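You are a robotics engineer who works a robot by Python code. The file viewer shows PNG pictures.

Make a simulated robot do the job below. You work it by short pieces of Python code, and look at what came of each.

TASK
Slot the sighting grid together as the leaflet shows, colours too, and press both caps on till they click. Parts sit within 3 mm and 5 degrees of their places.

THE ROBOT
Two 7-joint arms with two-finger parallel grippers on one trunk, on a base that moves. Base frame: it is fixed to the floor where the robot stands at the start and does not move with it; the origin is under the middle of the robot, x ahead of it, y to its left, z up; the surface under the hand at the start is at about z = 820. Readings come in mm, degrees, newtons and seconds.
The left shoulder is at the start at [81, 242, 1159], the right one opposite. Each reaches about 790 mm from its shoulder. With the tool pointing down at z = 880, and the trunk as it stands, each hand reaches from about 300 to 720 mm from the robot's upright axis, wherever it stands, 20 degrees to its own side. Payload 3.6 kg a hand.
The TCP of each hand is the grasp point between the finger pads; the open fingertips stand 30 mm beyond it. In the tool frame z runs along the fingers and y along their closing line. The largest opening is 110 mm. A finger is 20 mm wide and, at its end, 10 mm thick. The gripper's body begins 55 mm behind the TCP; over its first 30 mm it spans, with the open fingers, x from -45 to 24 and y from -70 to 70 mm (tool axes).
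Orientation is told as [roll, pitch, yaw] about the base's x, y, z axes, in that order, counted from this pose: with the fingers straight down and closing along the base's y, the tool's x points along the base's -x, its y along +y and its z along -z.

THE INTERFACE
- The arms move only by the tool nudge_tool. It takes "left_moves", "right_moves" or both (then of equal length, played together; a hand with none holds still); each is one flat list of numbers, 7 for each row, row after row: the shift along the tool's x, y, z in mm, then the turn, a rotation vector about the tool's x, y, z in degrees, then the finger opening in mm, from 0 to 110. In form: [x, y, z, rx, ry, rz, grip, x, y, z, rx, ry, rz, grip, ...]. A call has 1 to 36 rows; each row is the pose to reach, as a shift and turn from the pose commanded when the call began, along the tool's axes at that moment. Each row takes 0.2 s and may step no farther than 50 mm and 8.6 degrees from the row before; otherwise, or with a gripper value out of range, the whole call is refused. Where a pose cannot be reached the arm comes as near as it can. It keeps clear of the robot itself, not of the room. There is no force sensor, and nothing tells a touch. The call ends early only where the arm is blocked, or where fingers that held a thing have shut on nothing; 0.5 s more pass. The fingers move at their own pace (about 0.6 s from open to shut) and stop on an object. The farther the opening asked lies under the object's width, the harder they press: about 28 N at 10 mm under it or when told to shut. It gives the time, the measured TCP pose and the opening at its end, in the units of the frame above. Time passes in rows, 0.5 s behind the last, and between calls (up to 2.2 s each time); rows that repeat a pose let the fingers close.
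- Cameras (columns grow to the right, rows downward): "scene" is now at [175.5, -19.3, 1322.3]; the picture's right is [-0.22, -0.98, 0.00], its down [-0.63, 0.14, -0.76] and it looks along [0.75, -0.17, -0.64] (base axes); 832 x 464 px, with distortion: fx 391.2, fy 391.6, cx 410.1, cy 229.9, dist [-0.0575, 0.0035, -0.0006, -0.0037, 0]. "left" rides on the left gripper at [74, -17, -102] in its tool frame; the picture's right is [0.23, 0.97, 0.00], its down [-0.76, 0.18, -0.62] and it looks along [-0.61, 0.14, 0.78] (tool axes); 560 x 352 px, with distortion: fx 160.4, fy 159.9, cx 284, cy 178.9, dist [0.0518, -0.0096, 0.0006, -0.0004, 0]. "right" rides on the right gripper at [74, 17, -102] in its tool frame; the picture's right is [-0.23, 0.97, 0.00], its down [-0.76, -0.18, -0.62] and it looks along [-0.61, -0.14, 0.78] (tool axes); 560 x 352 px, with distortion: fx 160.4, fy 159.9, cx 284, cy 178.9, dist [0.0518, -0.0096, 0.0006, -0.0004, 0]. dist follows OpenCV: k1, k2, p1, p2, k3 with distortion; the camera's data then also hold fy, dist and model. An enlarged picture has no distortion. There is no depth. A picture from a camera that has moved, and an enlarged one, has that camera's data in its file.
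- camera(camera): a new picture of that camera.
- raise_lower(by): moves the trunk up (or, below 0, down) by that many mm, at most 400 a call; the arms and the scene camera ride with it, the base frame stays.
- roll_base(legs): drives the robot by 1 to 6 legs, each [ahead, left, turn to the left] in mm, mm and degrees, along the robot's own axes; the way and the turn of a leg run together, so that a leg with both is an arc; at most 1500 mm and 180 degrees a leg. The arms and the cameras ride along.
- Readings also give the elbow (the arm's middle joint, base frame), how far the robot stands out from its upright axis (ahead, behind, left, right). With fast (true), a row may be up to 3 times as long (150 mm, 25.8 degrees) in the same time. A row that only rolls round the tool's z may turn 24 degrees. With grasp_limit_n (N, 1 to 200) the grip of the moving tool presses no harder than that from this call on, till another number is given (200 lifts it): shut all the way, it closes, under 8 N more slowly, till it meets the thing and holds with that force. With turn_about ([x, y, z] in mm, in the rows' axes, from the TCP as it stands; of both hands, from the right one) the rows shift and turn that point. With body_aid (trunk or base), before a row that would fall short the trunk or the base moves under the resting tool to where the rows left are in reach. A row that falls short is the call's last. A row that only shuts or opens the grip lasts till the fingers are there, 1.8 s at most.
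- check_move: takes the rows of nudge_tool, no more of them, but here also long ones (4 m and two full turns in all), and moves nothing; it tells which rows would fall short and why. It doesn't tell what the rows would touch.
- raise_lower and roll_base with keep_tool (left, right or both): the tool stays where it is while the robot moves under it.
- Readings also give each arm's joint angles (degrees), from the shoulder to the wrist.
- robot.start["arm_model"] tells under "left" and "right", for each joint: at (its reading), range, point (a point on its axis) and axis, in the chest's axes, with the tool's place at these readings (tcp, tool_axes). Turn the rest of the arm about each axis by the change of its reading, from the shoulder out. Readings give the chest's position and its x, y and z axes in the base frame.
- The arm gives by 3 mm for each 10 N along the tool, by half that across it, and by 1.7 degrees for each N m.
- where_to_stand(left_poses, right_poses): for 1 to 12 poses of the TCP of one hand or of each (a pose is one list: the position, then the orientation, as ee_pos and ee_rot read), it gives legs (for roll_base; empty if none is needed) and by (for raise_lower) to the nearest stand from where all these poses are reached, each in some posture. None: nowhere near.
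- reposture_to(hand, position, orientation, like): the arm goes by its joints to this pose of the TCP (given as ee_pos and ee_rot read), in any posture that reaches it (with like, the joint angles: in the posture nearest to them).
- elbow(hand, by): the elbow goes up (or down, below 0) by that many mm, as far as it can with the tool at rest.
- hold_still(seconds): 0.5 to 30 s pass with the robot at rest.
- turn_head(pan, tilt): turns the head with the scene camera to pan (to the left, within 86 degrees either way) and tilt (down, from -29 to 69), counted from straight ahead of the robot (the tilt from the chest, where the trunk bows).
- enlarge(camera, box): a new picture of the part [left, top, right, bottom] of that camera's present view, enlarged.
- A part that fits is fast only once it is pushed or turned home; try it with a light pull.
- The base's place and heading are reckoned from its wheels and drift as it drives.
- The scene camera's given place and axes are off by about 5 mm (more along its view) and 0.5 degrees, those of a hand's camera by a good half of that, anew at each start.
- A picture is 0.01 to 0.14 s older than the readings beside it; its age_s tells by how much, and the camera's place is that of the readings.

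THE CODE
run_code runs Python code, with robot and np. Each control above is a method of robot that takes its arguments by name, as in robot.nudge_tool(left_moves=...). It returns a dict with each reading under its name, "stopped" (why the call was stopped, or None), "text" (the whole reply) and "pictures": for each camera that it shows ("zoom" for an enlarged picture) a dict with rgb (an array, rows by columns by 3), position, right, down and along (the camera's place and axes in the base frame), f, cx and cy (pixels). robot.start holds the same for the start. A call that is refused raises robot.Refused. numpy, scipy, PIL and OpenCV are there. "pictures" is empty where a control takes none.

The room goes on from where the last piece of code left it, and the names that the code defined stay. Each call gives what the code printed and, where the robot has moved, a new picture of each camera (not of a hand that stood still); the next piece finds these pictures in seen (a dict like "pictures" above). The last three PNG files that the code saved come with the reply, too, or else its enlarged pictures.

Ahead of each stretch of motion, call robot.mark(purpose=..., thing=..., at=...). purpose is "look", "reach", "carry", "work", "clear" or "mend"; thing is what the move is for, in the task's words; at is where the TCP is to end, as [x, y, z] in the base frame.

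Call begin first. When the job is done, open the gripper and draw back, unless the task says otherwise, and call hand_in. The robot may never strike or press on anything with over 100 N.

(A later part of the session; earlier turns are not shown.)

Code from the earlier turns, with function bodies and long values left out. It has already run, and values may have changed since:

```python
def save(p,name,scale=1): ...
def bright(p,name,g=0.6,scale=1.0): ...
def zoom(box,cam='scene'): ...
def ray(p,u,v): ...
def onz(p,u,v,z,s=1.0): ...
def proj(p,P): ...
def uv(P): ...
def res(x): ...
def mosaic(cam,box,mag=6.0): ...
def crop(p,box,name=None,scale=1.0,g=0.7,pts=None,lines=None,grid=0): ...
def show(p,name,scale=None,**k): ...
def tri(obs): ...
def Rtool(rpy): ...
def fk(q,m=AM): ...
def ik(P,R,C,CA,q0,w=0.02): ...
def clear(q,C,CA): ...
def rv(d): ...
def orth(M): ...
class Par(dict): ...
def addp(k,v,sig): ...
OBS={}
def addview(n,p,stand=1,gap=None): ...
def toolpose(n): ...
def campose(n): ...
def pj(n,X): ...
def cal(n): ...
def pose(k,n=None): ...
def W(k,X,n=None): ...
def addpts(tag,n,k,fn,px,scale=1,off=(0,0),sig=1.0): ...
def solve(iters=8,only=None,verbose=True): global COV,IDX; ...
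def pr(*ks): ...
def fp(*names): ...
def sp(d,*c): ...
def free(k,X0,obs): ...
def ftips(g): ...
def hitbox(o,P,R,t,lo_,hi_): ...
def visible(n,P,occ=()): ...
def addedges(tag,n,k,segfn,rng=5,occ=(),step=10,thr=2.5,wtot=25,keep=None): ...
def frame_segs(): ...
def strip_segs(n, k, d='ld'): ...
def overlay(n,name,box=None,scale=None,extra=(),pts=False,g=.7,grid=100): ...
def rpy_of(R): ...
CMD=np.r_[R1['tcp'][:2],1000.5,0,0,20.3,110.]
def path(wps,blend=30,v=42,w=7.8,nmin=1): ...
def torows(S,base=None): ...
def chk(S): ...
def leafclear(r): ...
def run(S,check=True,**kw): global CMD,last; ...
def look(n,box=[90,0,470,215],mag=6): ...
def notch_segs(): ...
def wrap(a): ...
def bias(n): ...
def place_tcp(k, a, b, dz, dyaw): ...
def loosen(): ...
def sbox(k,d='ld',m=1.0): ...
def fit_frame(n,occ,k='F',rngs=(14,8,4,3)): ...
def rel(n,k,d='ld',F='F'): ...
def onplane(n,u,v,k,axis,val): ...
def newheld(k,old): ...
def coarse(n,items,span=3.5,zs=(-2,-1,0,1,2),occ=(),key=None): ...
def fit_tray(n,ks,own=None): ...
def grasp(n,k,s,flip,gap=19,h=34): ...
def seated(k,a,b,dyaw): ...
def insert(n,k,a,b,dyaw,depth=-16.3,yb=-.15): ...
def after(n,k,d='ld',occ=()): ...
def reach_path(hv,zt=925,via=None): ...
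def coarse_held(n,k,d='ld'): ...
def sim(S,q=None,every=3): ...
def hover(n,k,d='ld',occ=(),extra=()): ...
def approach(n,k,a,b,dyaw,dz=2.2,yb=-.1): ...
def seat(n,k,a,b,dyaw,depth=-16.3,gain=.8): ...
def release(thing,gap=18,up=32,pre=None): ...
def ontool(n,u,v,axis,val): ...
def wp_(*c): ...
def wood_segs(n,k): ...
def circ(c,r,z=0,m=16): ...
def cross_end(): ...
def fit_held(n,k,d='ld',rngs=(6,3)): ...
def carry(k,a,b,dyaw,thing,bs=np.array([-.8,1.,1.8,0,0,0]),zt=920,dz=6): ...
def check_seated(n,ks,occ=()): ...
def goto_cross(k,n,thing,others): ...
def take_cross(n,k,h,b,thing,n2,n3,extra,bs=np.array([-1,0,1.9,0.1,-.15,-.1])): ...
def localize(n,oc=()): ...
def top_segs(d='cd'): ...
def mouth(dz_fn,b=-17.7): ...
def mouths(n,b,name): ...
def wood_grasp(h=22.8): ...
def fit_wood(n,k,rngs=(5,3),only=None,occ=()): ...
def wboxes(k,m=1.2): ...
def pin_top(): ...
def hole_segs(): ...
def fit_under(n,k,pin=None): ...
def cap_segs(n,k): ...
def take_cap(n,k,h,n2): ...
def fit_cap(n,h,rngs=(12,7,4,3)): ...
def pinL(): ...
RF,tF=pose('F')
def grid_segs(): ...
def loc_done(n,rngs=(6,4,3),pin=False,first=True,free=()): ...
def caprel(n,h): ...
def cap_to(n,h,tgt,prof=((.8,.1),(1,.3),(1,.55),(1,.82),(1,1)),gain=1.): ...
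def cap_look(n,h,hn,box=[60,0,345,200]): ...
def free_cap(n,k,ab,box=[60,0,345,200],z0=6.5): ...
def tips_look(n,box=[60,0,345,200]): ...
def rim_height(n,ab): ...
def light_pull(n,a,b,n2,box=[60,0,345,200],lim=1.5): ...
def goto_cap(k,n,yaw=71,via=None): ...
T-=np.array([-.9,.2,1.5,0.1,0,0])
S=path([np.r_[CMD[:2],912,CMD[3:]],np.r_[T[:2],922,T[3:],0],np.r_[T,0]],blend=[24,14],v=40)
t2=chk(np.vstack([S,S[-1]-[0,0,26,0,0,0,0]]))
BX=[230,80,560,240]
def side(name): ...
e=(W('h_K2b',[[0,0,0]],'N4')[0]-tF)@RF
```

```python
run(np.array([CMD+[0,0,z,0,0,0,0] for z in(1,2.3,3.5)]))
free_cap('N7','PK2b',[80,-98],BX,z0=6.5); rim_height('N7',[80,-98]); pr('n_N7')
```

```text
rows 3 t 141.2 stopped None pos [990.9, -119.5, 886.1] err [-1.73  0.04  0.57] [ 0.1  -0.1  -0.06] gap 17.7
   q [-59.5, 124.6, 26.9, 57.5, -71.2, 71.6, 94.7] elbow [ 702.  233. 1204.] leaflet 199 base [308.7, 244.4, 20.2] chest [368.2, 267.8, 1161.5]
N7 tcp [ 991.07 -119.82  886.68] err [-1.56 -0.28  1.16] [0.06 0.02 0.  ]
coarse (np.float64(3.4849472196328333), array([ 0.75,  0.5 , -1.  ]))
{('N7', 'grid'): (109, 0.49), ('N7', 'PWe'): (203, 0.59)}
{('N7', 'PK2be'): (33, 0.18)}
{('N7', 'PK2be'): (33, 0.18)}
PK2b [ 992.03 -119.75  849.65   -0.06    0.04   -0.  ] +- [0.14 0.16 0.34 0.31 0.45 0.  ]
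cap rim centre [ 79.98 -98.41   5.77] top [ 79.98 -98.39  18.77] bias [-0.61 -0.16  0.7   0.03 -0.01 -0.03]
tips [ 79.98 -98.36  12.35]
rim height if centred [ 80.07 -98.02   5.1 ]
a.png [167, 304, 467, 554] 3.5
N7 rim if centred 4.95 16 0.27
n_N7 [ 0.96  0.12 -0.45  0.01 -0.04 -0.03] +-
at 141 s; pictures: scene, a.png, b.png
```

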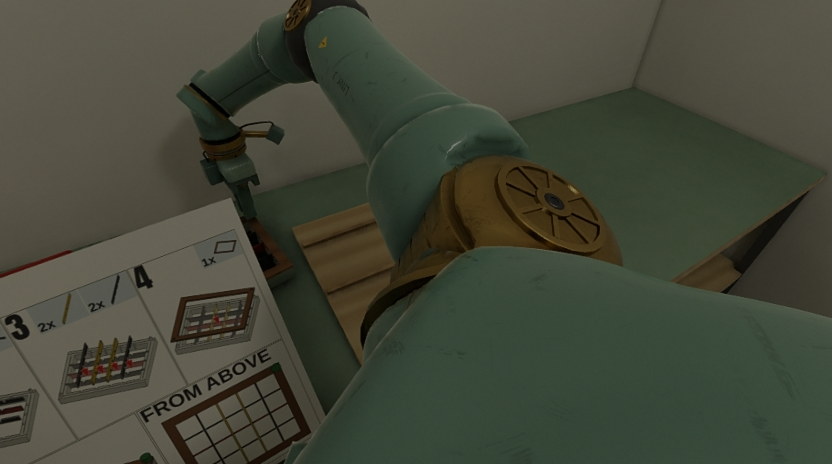

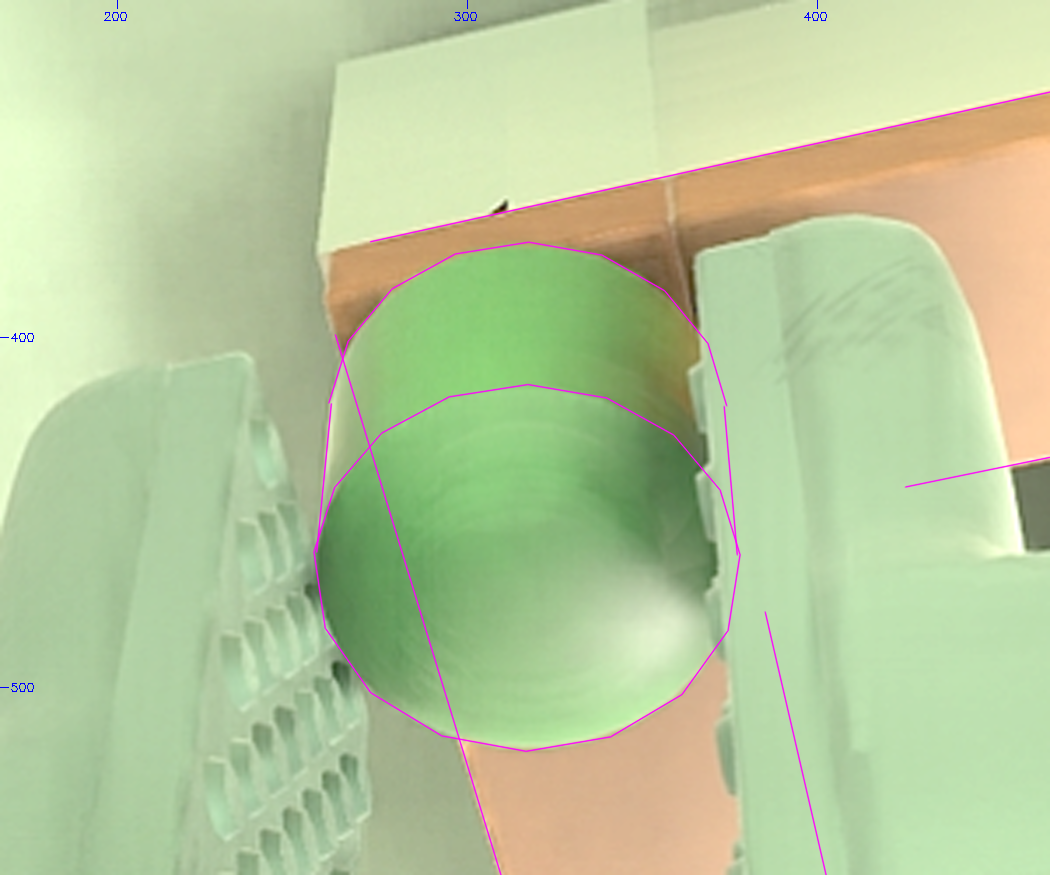

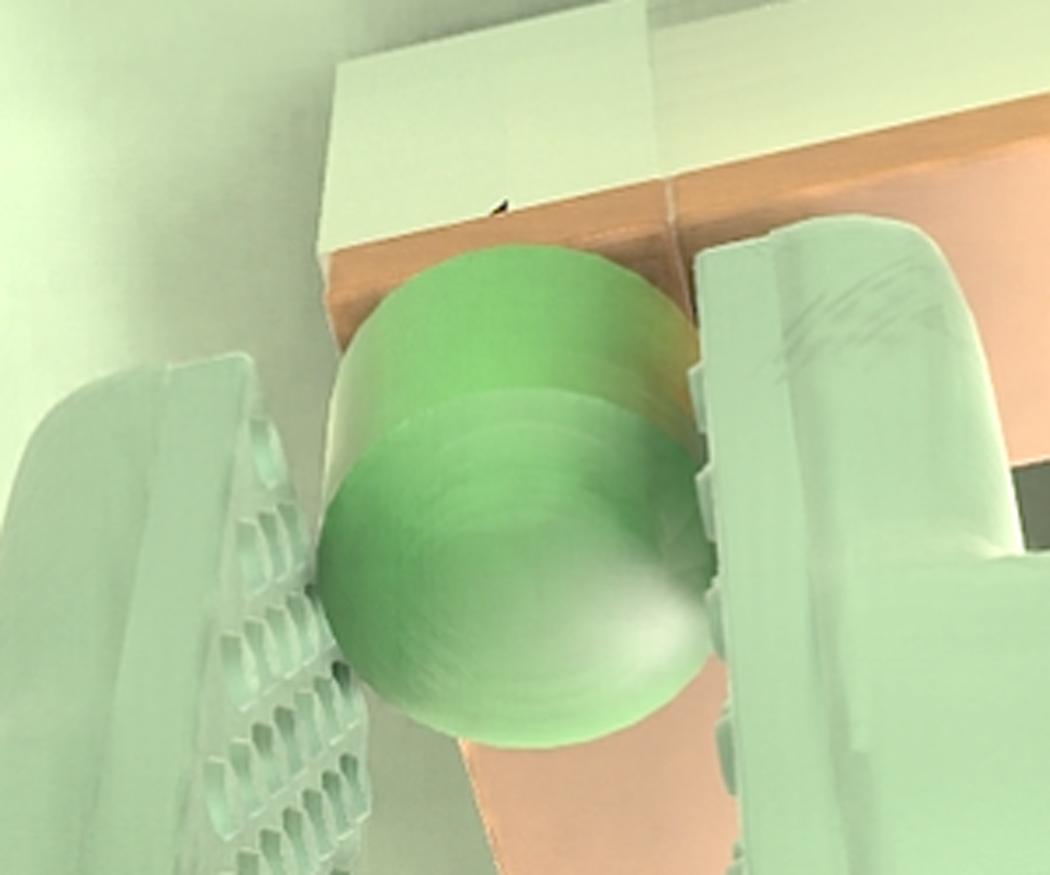

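```python
end=np.r_[W('F',[25,-60,160])[0],0,0,CMD[5],60]
robot.mark(purpose='clear',thing='sighting grid',at=end[:3].round(0).tolist())
c0=CMD.copy(); CMD[6]=34
S=np.vstack([CMD.copy(),path([np.r_[CMD[:2],935,CMD[3:6],40],end],blend=25,v=35)]); CMD=c0
run(S)
Z=look('Z',[130,0,540,240]); loc_done('Z'); pr('n_Z')
for k,ab in(('ZK1',[-80,98]),('ZK2',[80,-98])):
    addp(k,np.r_[tF+RF@np.r_[ab,5.0],0,0,0],[.2,.2,3,.3,.3,1e-3]); fit_cap('Z',k,(4,3)); caprel('Z',k)
show(Z,'a.png'); overlay('Z','b.png'); z=zoom([200,190,338,290]); bright(z,'c.png',scale=1.3)
print(uv(onz(cal('Z'),0,0,826))[:0])
```

```text
rows 8 t 143.5 stopped None pos [951.7, -67.1, 1005.4] err [-0.99 -1.66  1.52] [ 0.1   0.   -0.06] gap 58.9
   q [-29.9, 122.9, 18.1, 80.2, -83.5, 84.0, 106.6] elbow [ 673.  189. 1278.] leaflet 217 base [308.6, 244.4, 20.2] chest [367.8, 267.6, 1160.8]
Z tcp [ 951.92  -65.18 1005.22] err [-0.77  0.26  1.34] [ 0.09 -0.03 -0.03]
coarse (np.float64(3.2502869763602384), array([-0.25, -0.75,  0.  ]))
{('Z', 'grid'): (201, 0.57), ('Z', 'PWe'): (240, 0.82)}
n_Z [-0.15 -0.52  0.07 -0.05  0.    0.04] +- [0.17 0.15 0.16 0.05 0.05 0.04]
{}
cap rim centre [-80.  98.   5.] top [-80.  98.  18.] bias [-0.91 -0.26  1.41  0.07  0.01  0.01]
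{('Z', 'ZK2e'): (29, 0.65)}
cap rim centre [ 79.92 -98.13   5.58] top [ 79.94 -98.12  18.58] bias [-0.91 -0.26  1.41  0.07  0.01  0.01]
a.png size 2370 1396 scale 0.5907
b.png [0, 0, 2370, 1396] 0.5907
[]
at 143 s; pictures: scene, right, a.png, b.png, c.png
```

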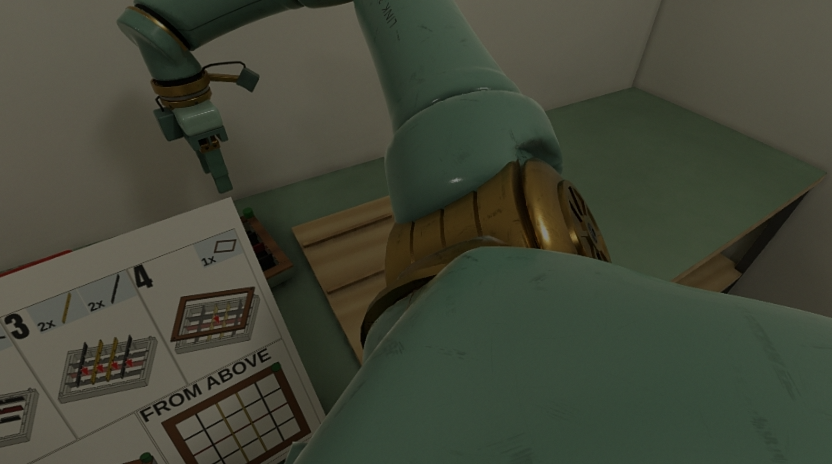

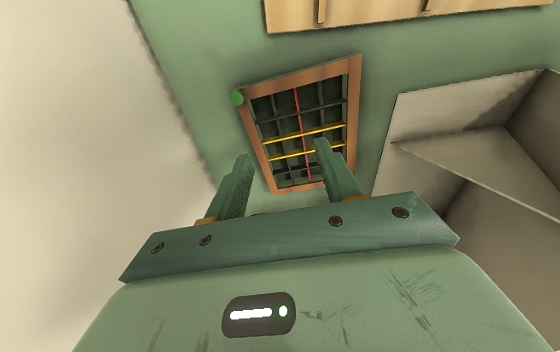

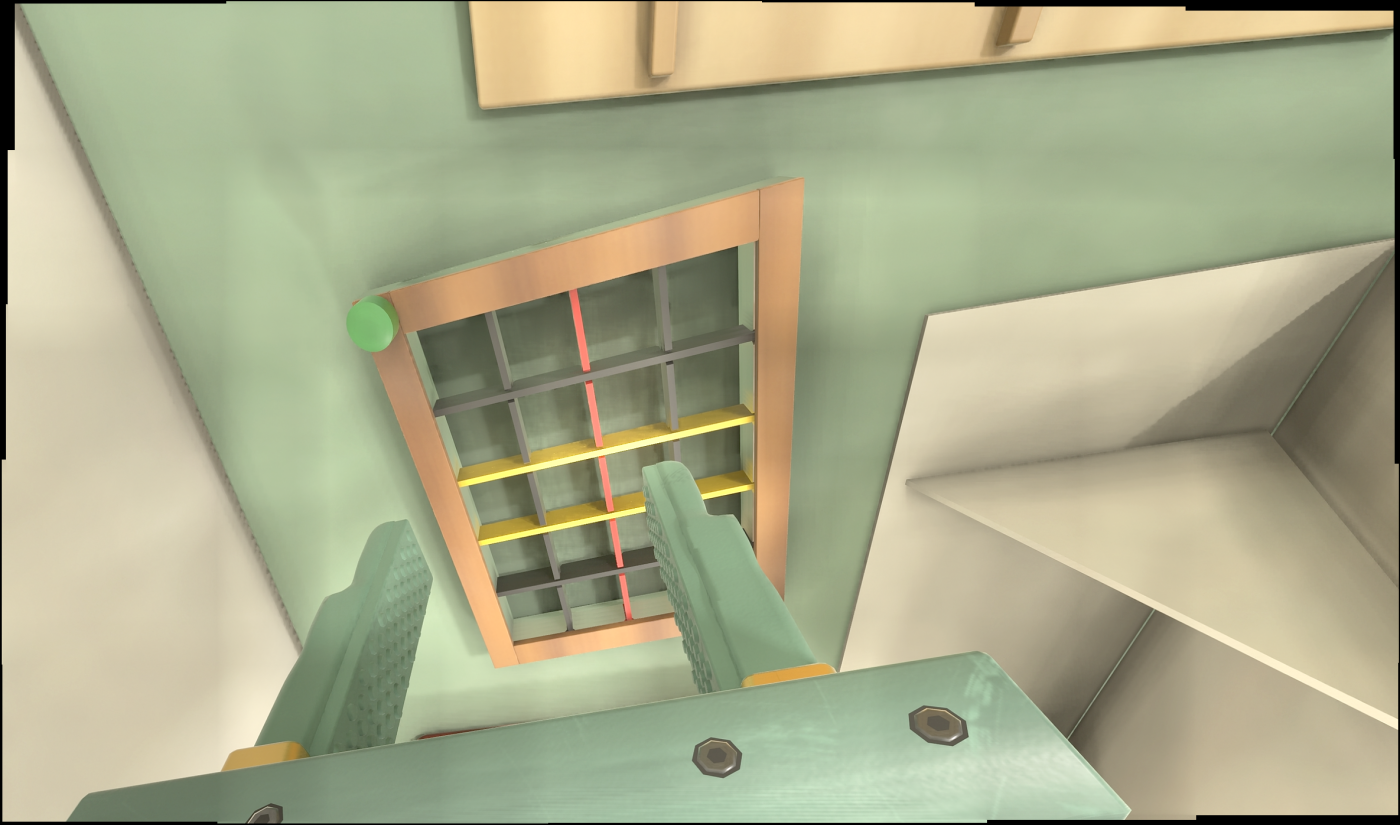

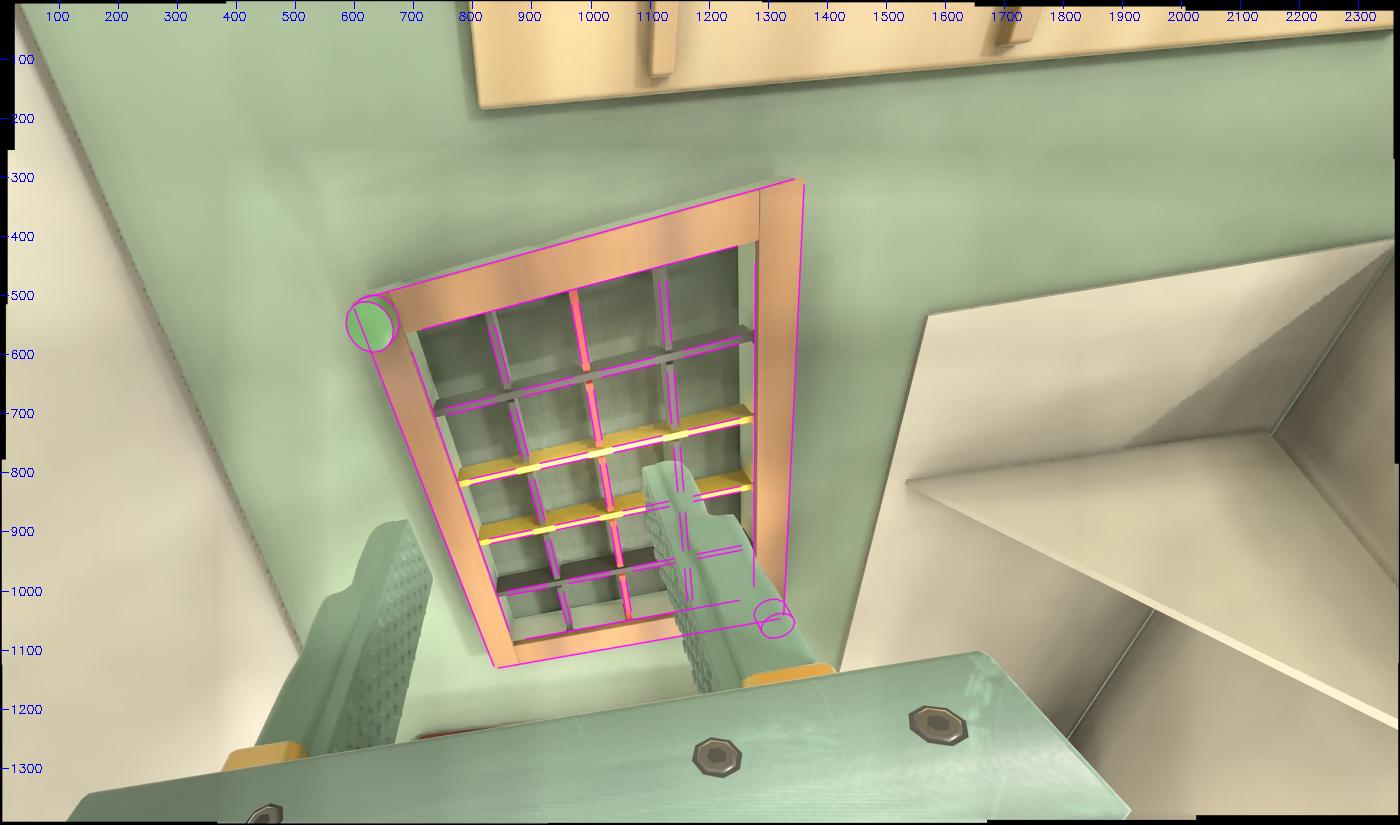

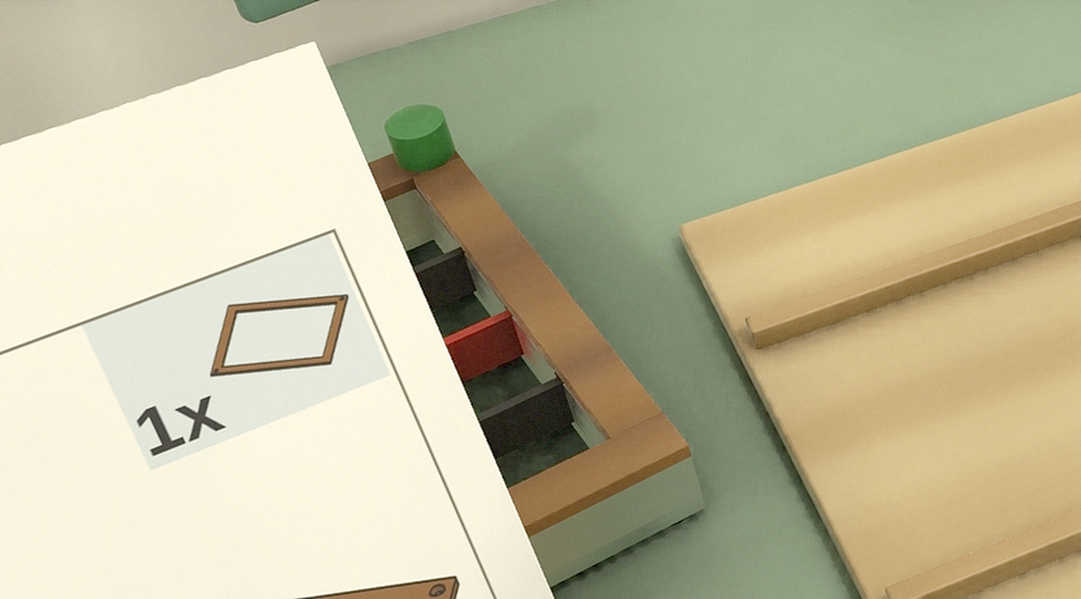

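```python
run(np.array([np.r_[CMD[:6],110]]),grasp_limit_n=200)
Z2=look('Z2',[200,30,420,215]); loc_done('Z2')
for k,ab in(('ZK1',[-80,98]),('ZK2',[80,-98])):
    addp(k,np.r_[tF+RF@np.r_[ab,5.0],0,0,0],[.2,.2,3,.3,.3,1e-3]); fit_cap('Z2',k,(4,3)); caprel('Z2',k)
show(Z2,'a.png')
print('leaflet plate corner now',uv(onz(cal('Z'),928,316,826,.5907)),'before',uv(onz(cal('R1'),1147,131,826,.6323)))
```

```text
rows 1 t 144.2 stopped None pos [951.5, -66.6, 1005.3] err [-1.19 -1.16  1.42] [ 0.1   0.   -0.06] gap 109.9
   q [-29.9, 123.0, 18.1, 80.2, -83.4, 84.0, 106.7] elbow [ 673.  189. 1278.] leaflet 217 base [308.6, 244.4, 20.2] chest [367.8, 267.5, 1160.8]
Z2 tcp [ 951.72  -64.77 1005.18] err [-0.97  0.67  1.3 ] [ 0.15 -0.02 -0.04]
coarse (np.float64(3.2339835049112167), array([-0.25, -0.5 ,  0.  ]))
{('Z2', 'grid'): (247, 0.52), ('Z2', 'PWe'): (250, 1.03)}
{('Z2', 'ZK1e'): (16, 0.85)}
cap rim centre [-79.8   98.13   4.26] top [-79.79  98.18  17.26] bias [-1.1   0.16  1.34  0.15  0.02  0.01]
{('Z2', 'ZK2e'): (29, 0.6)}
cap rim centre [ 79.88 -98.16   5.78] top [ 79.89 -98.16  18.78] bias [-1.1   0.16  1.34  0.15  0.02  0.01]
a.png size 1312 1087 scale 1
leaflet plate corner now [694.47 378.82 826.  ] before [693.7 378.4 826. ]
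at 144 s; pictures: scene, right, a.png
```

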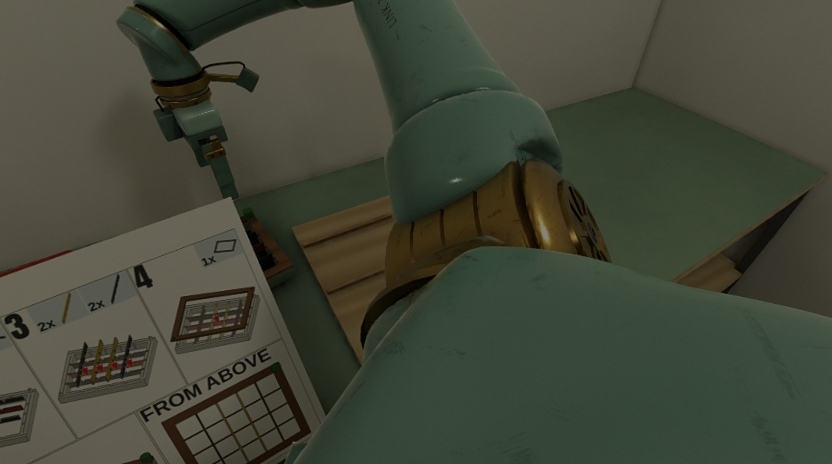

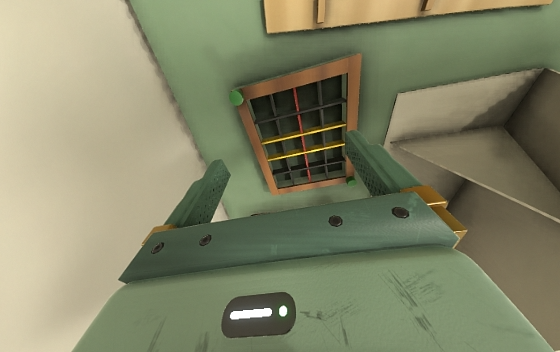

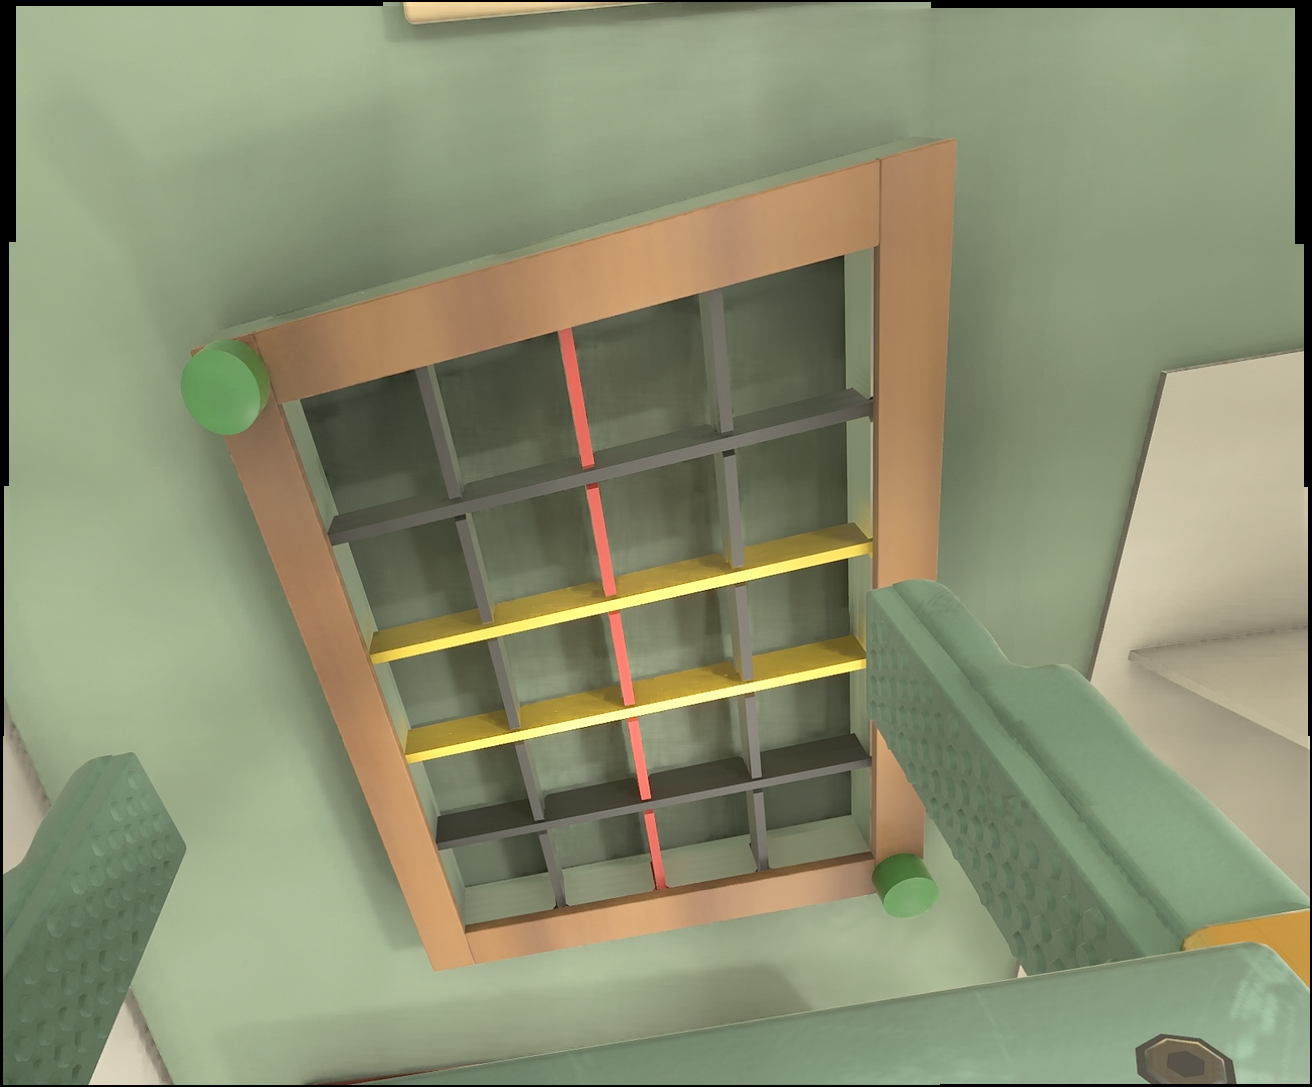

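Request:
hand_in()

```text
Handed in.
```

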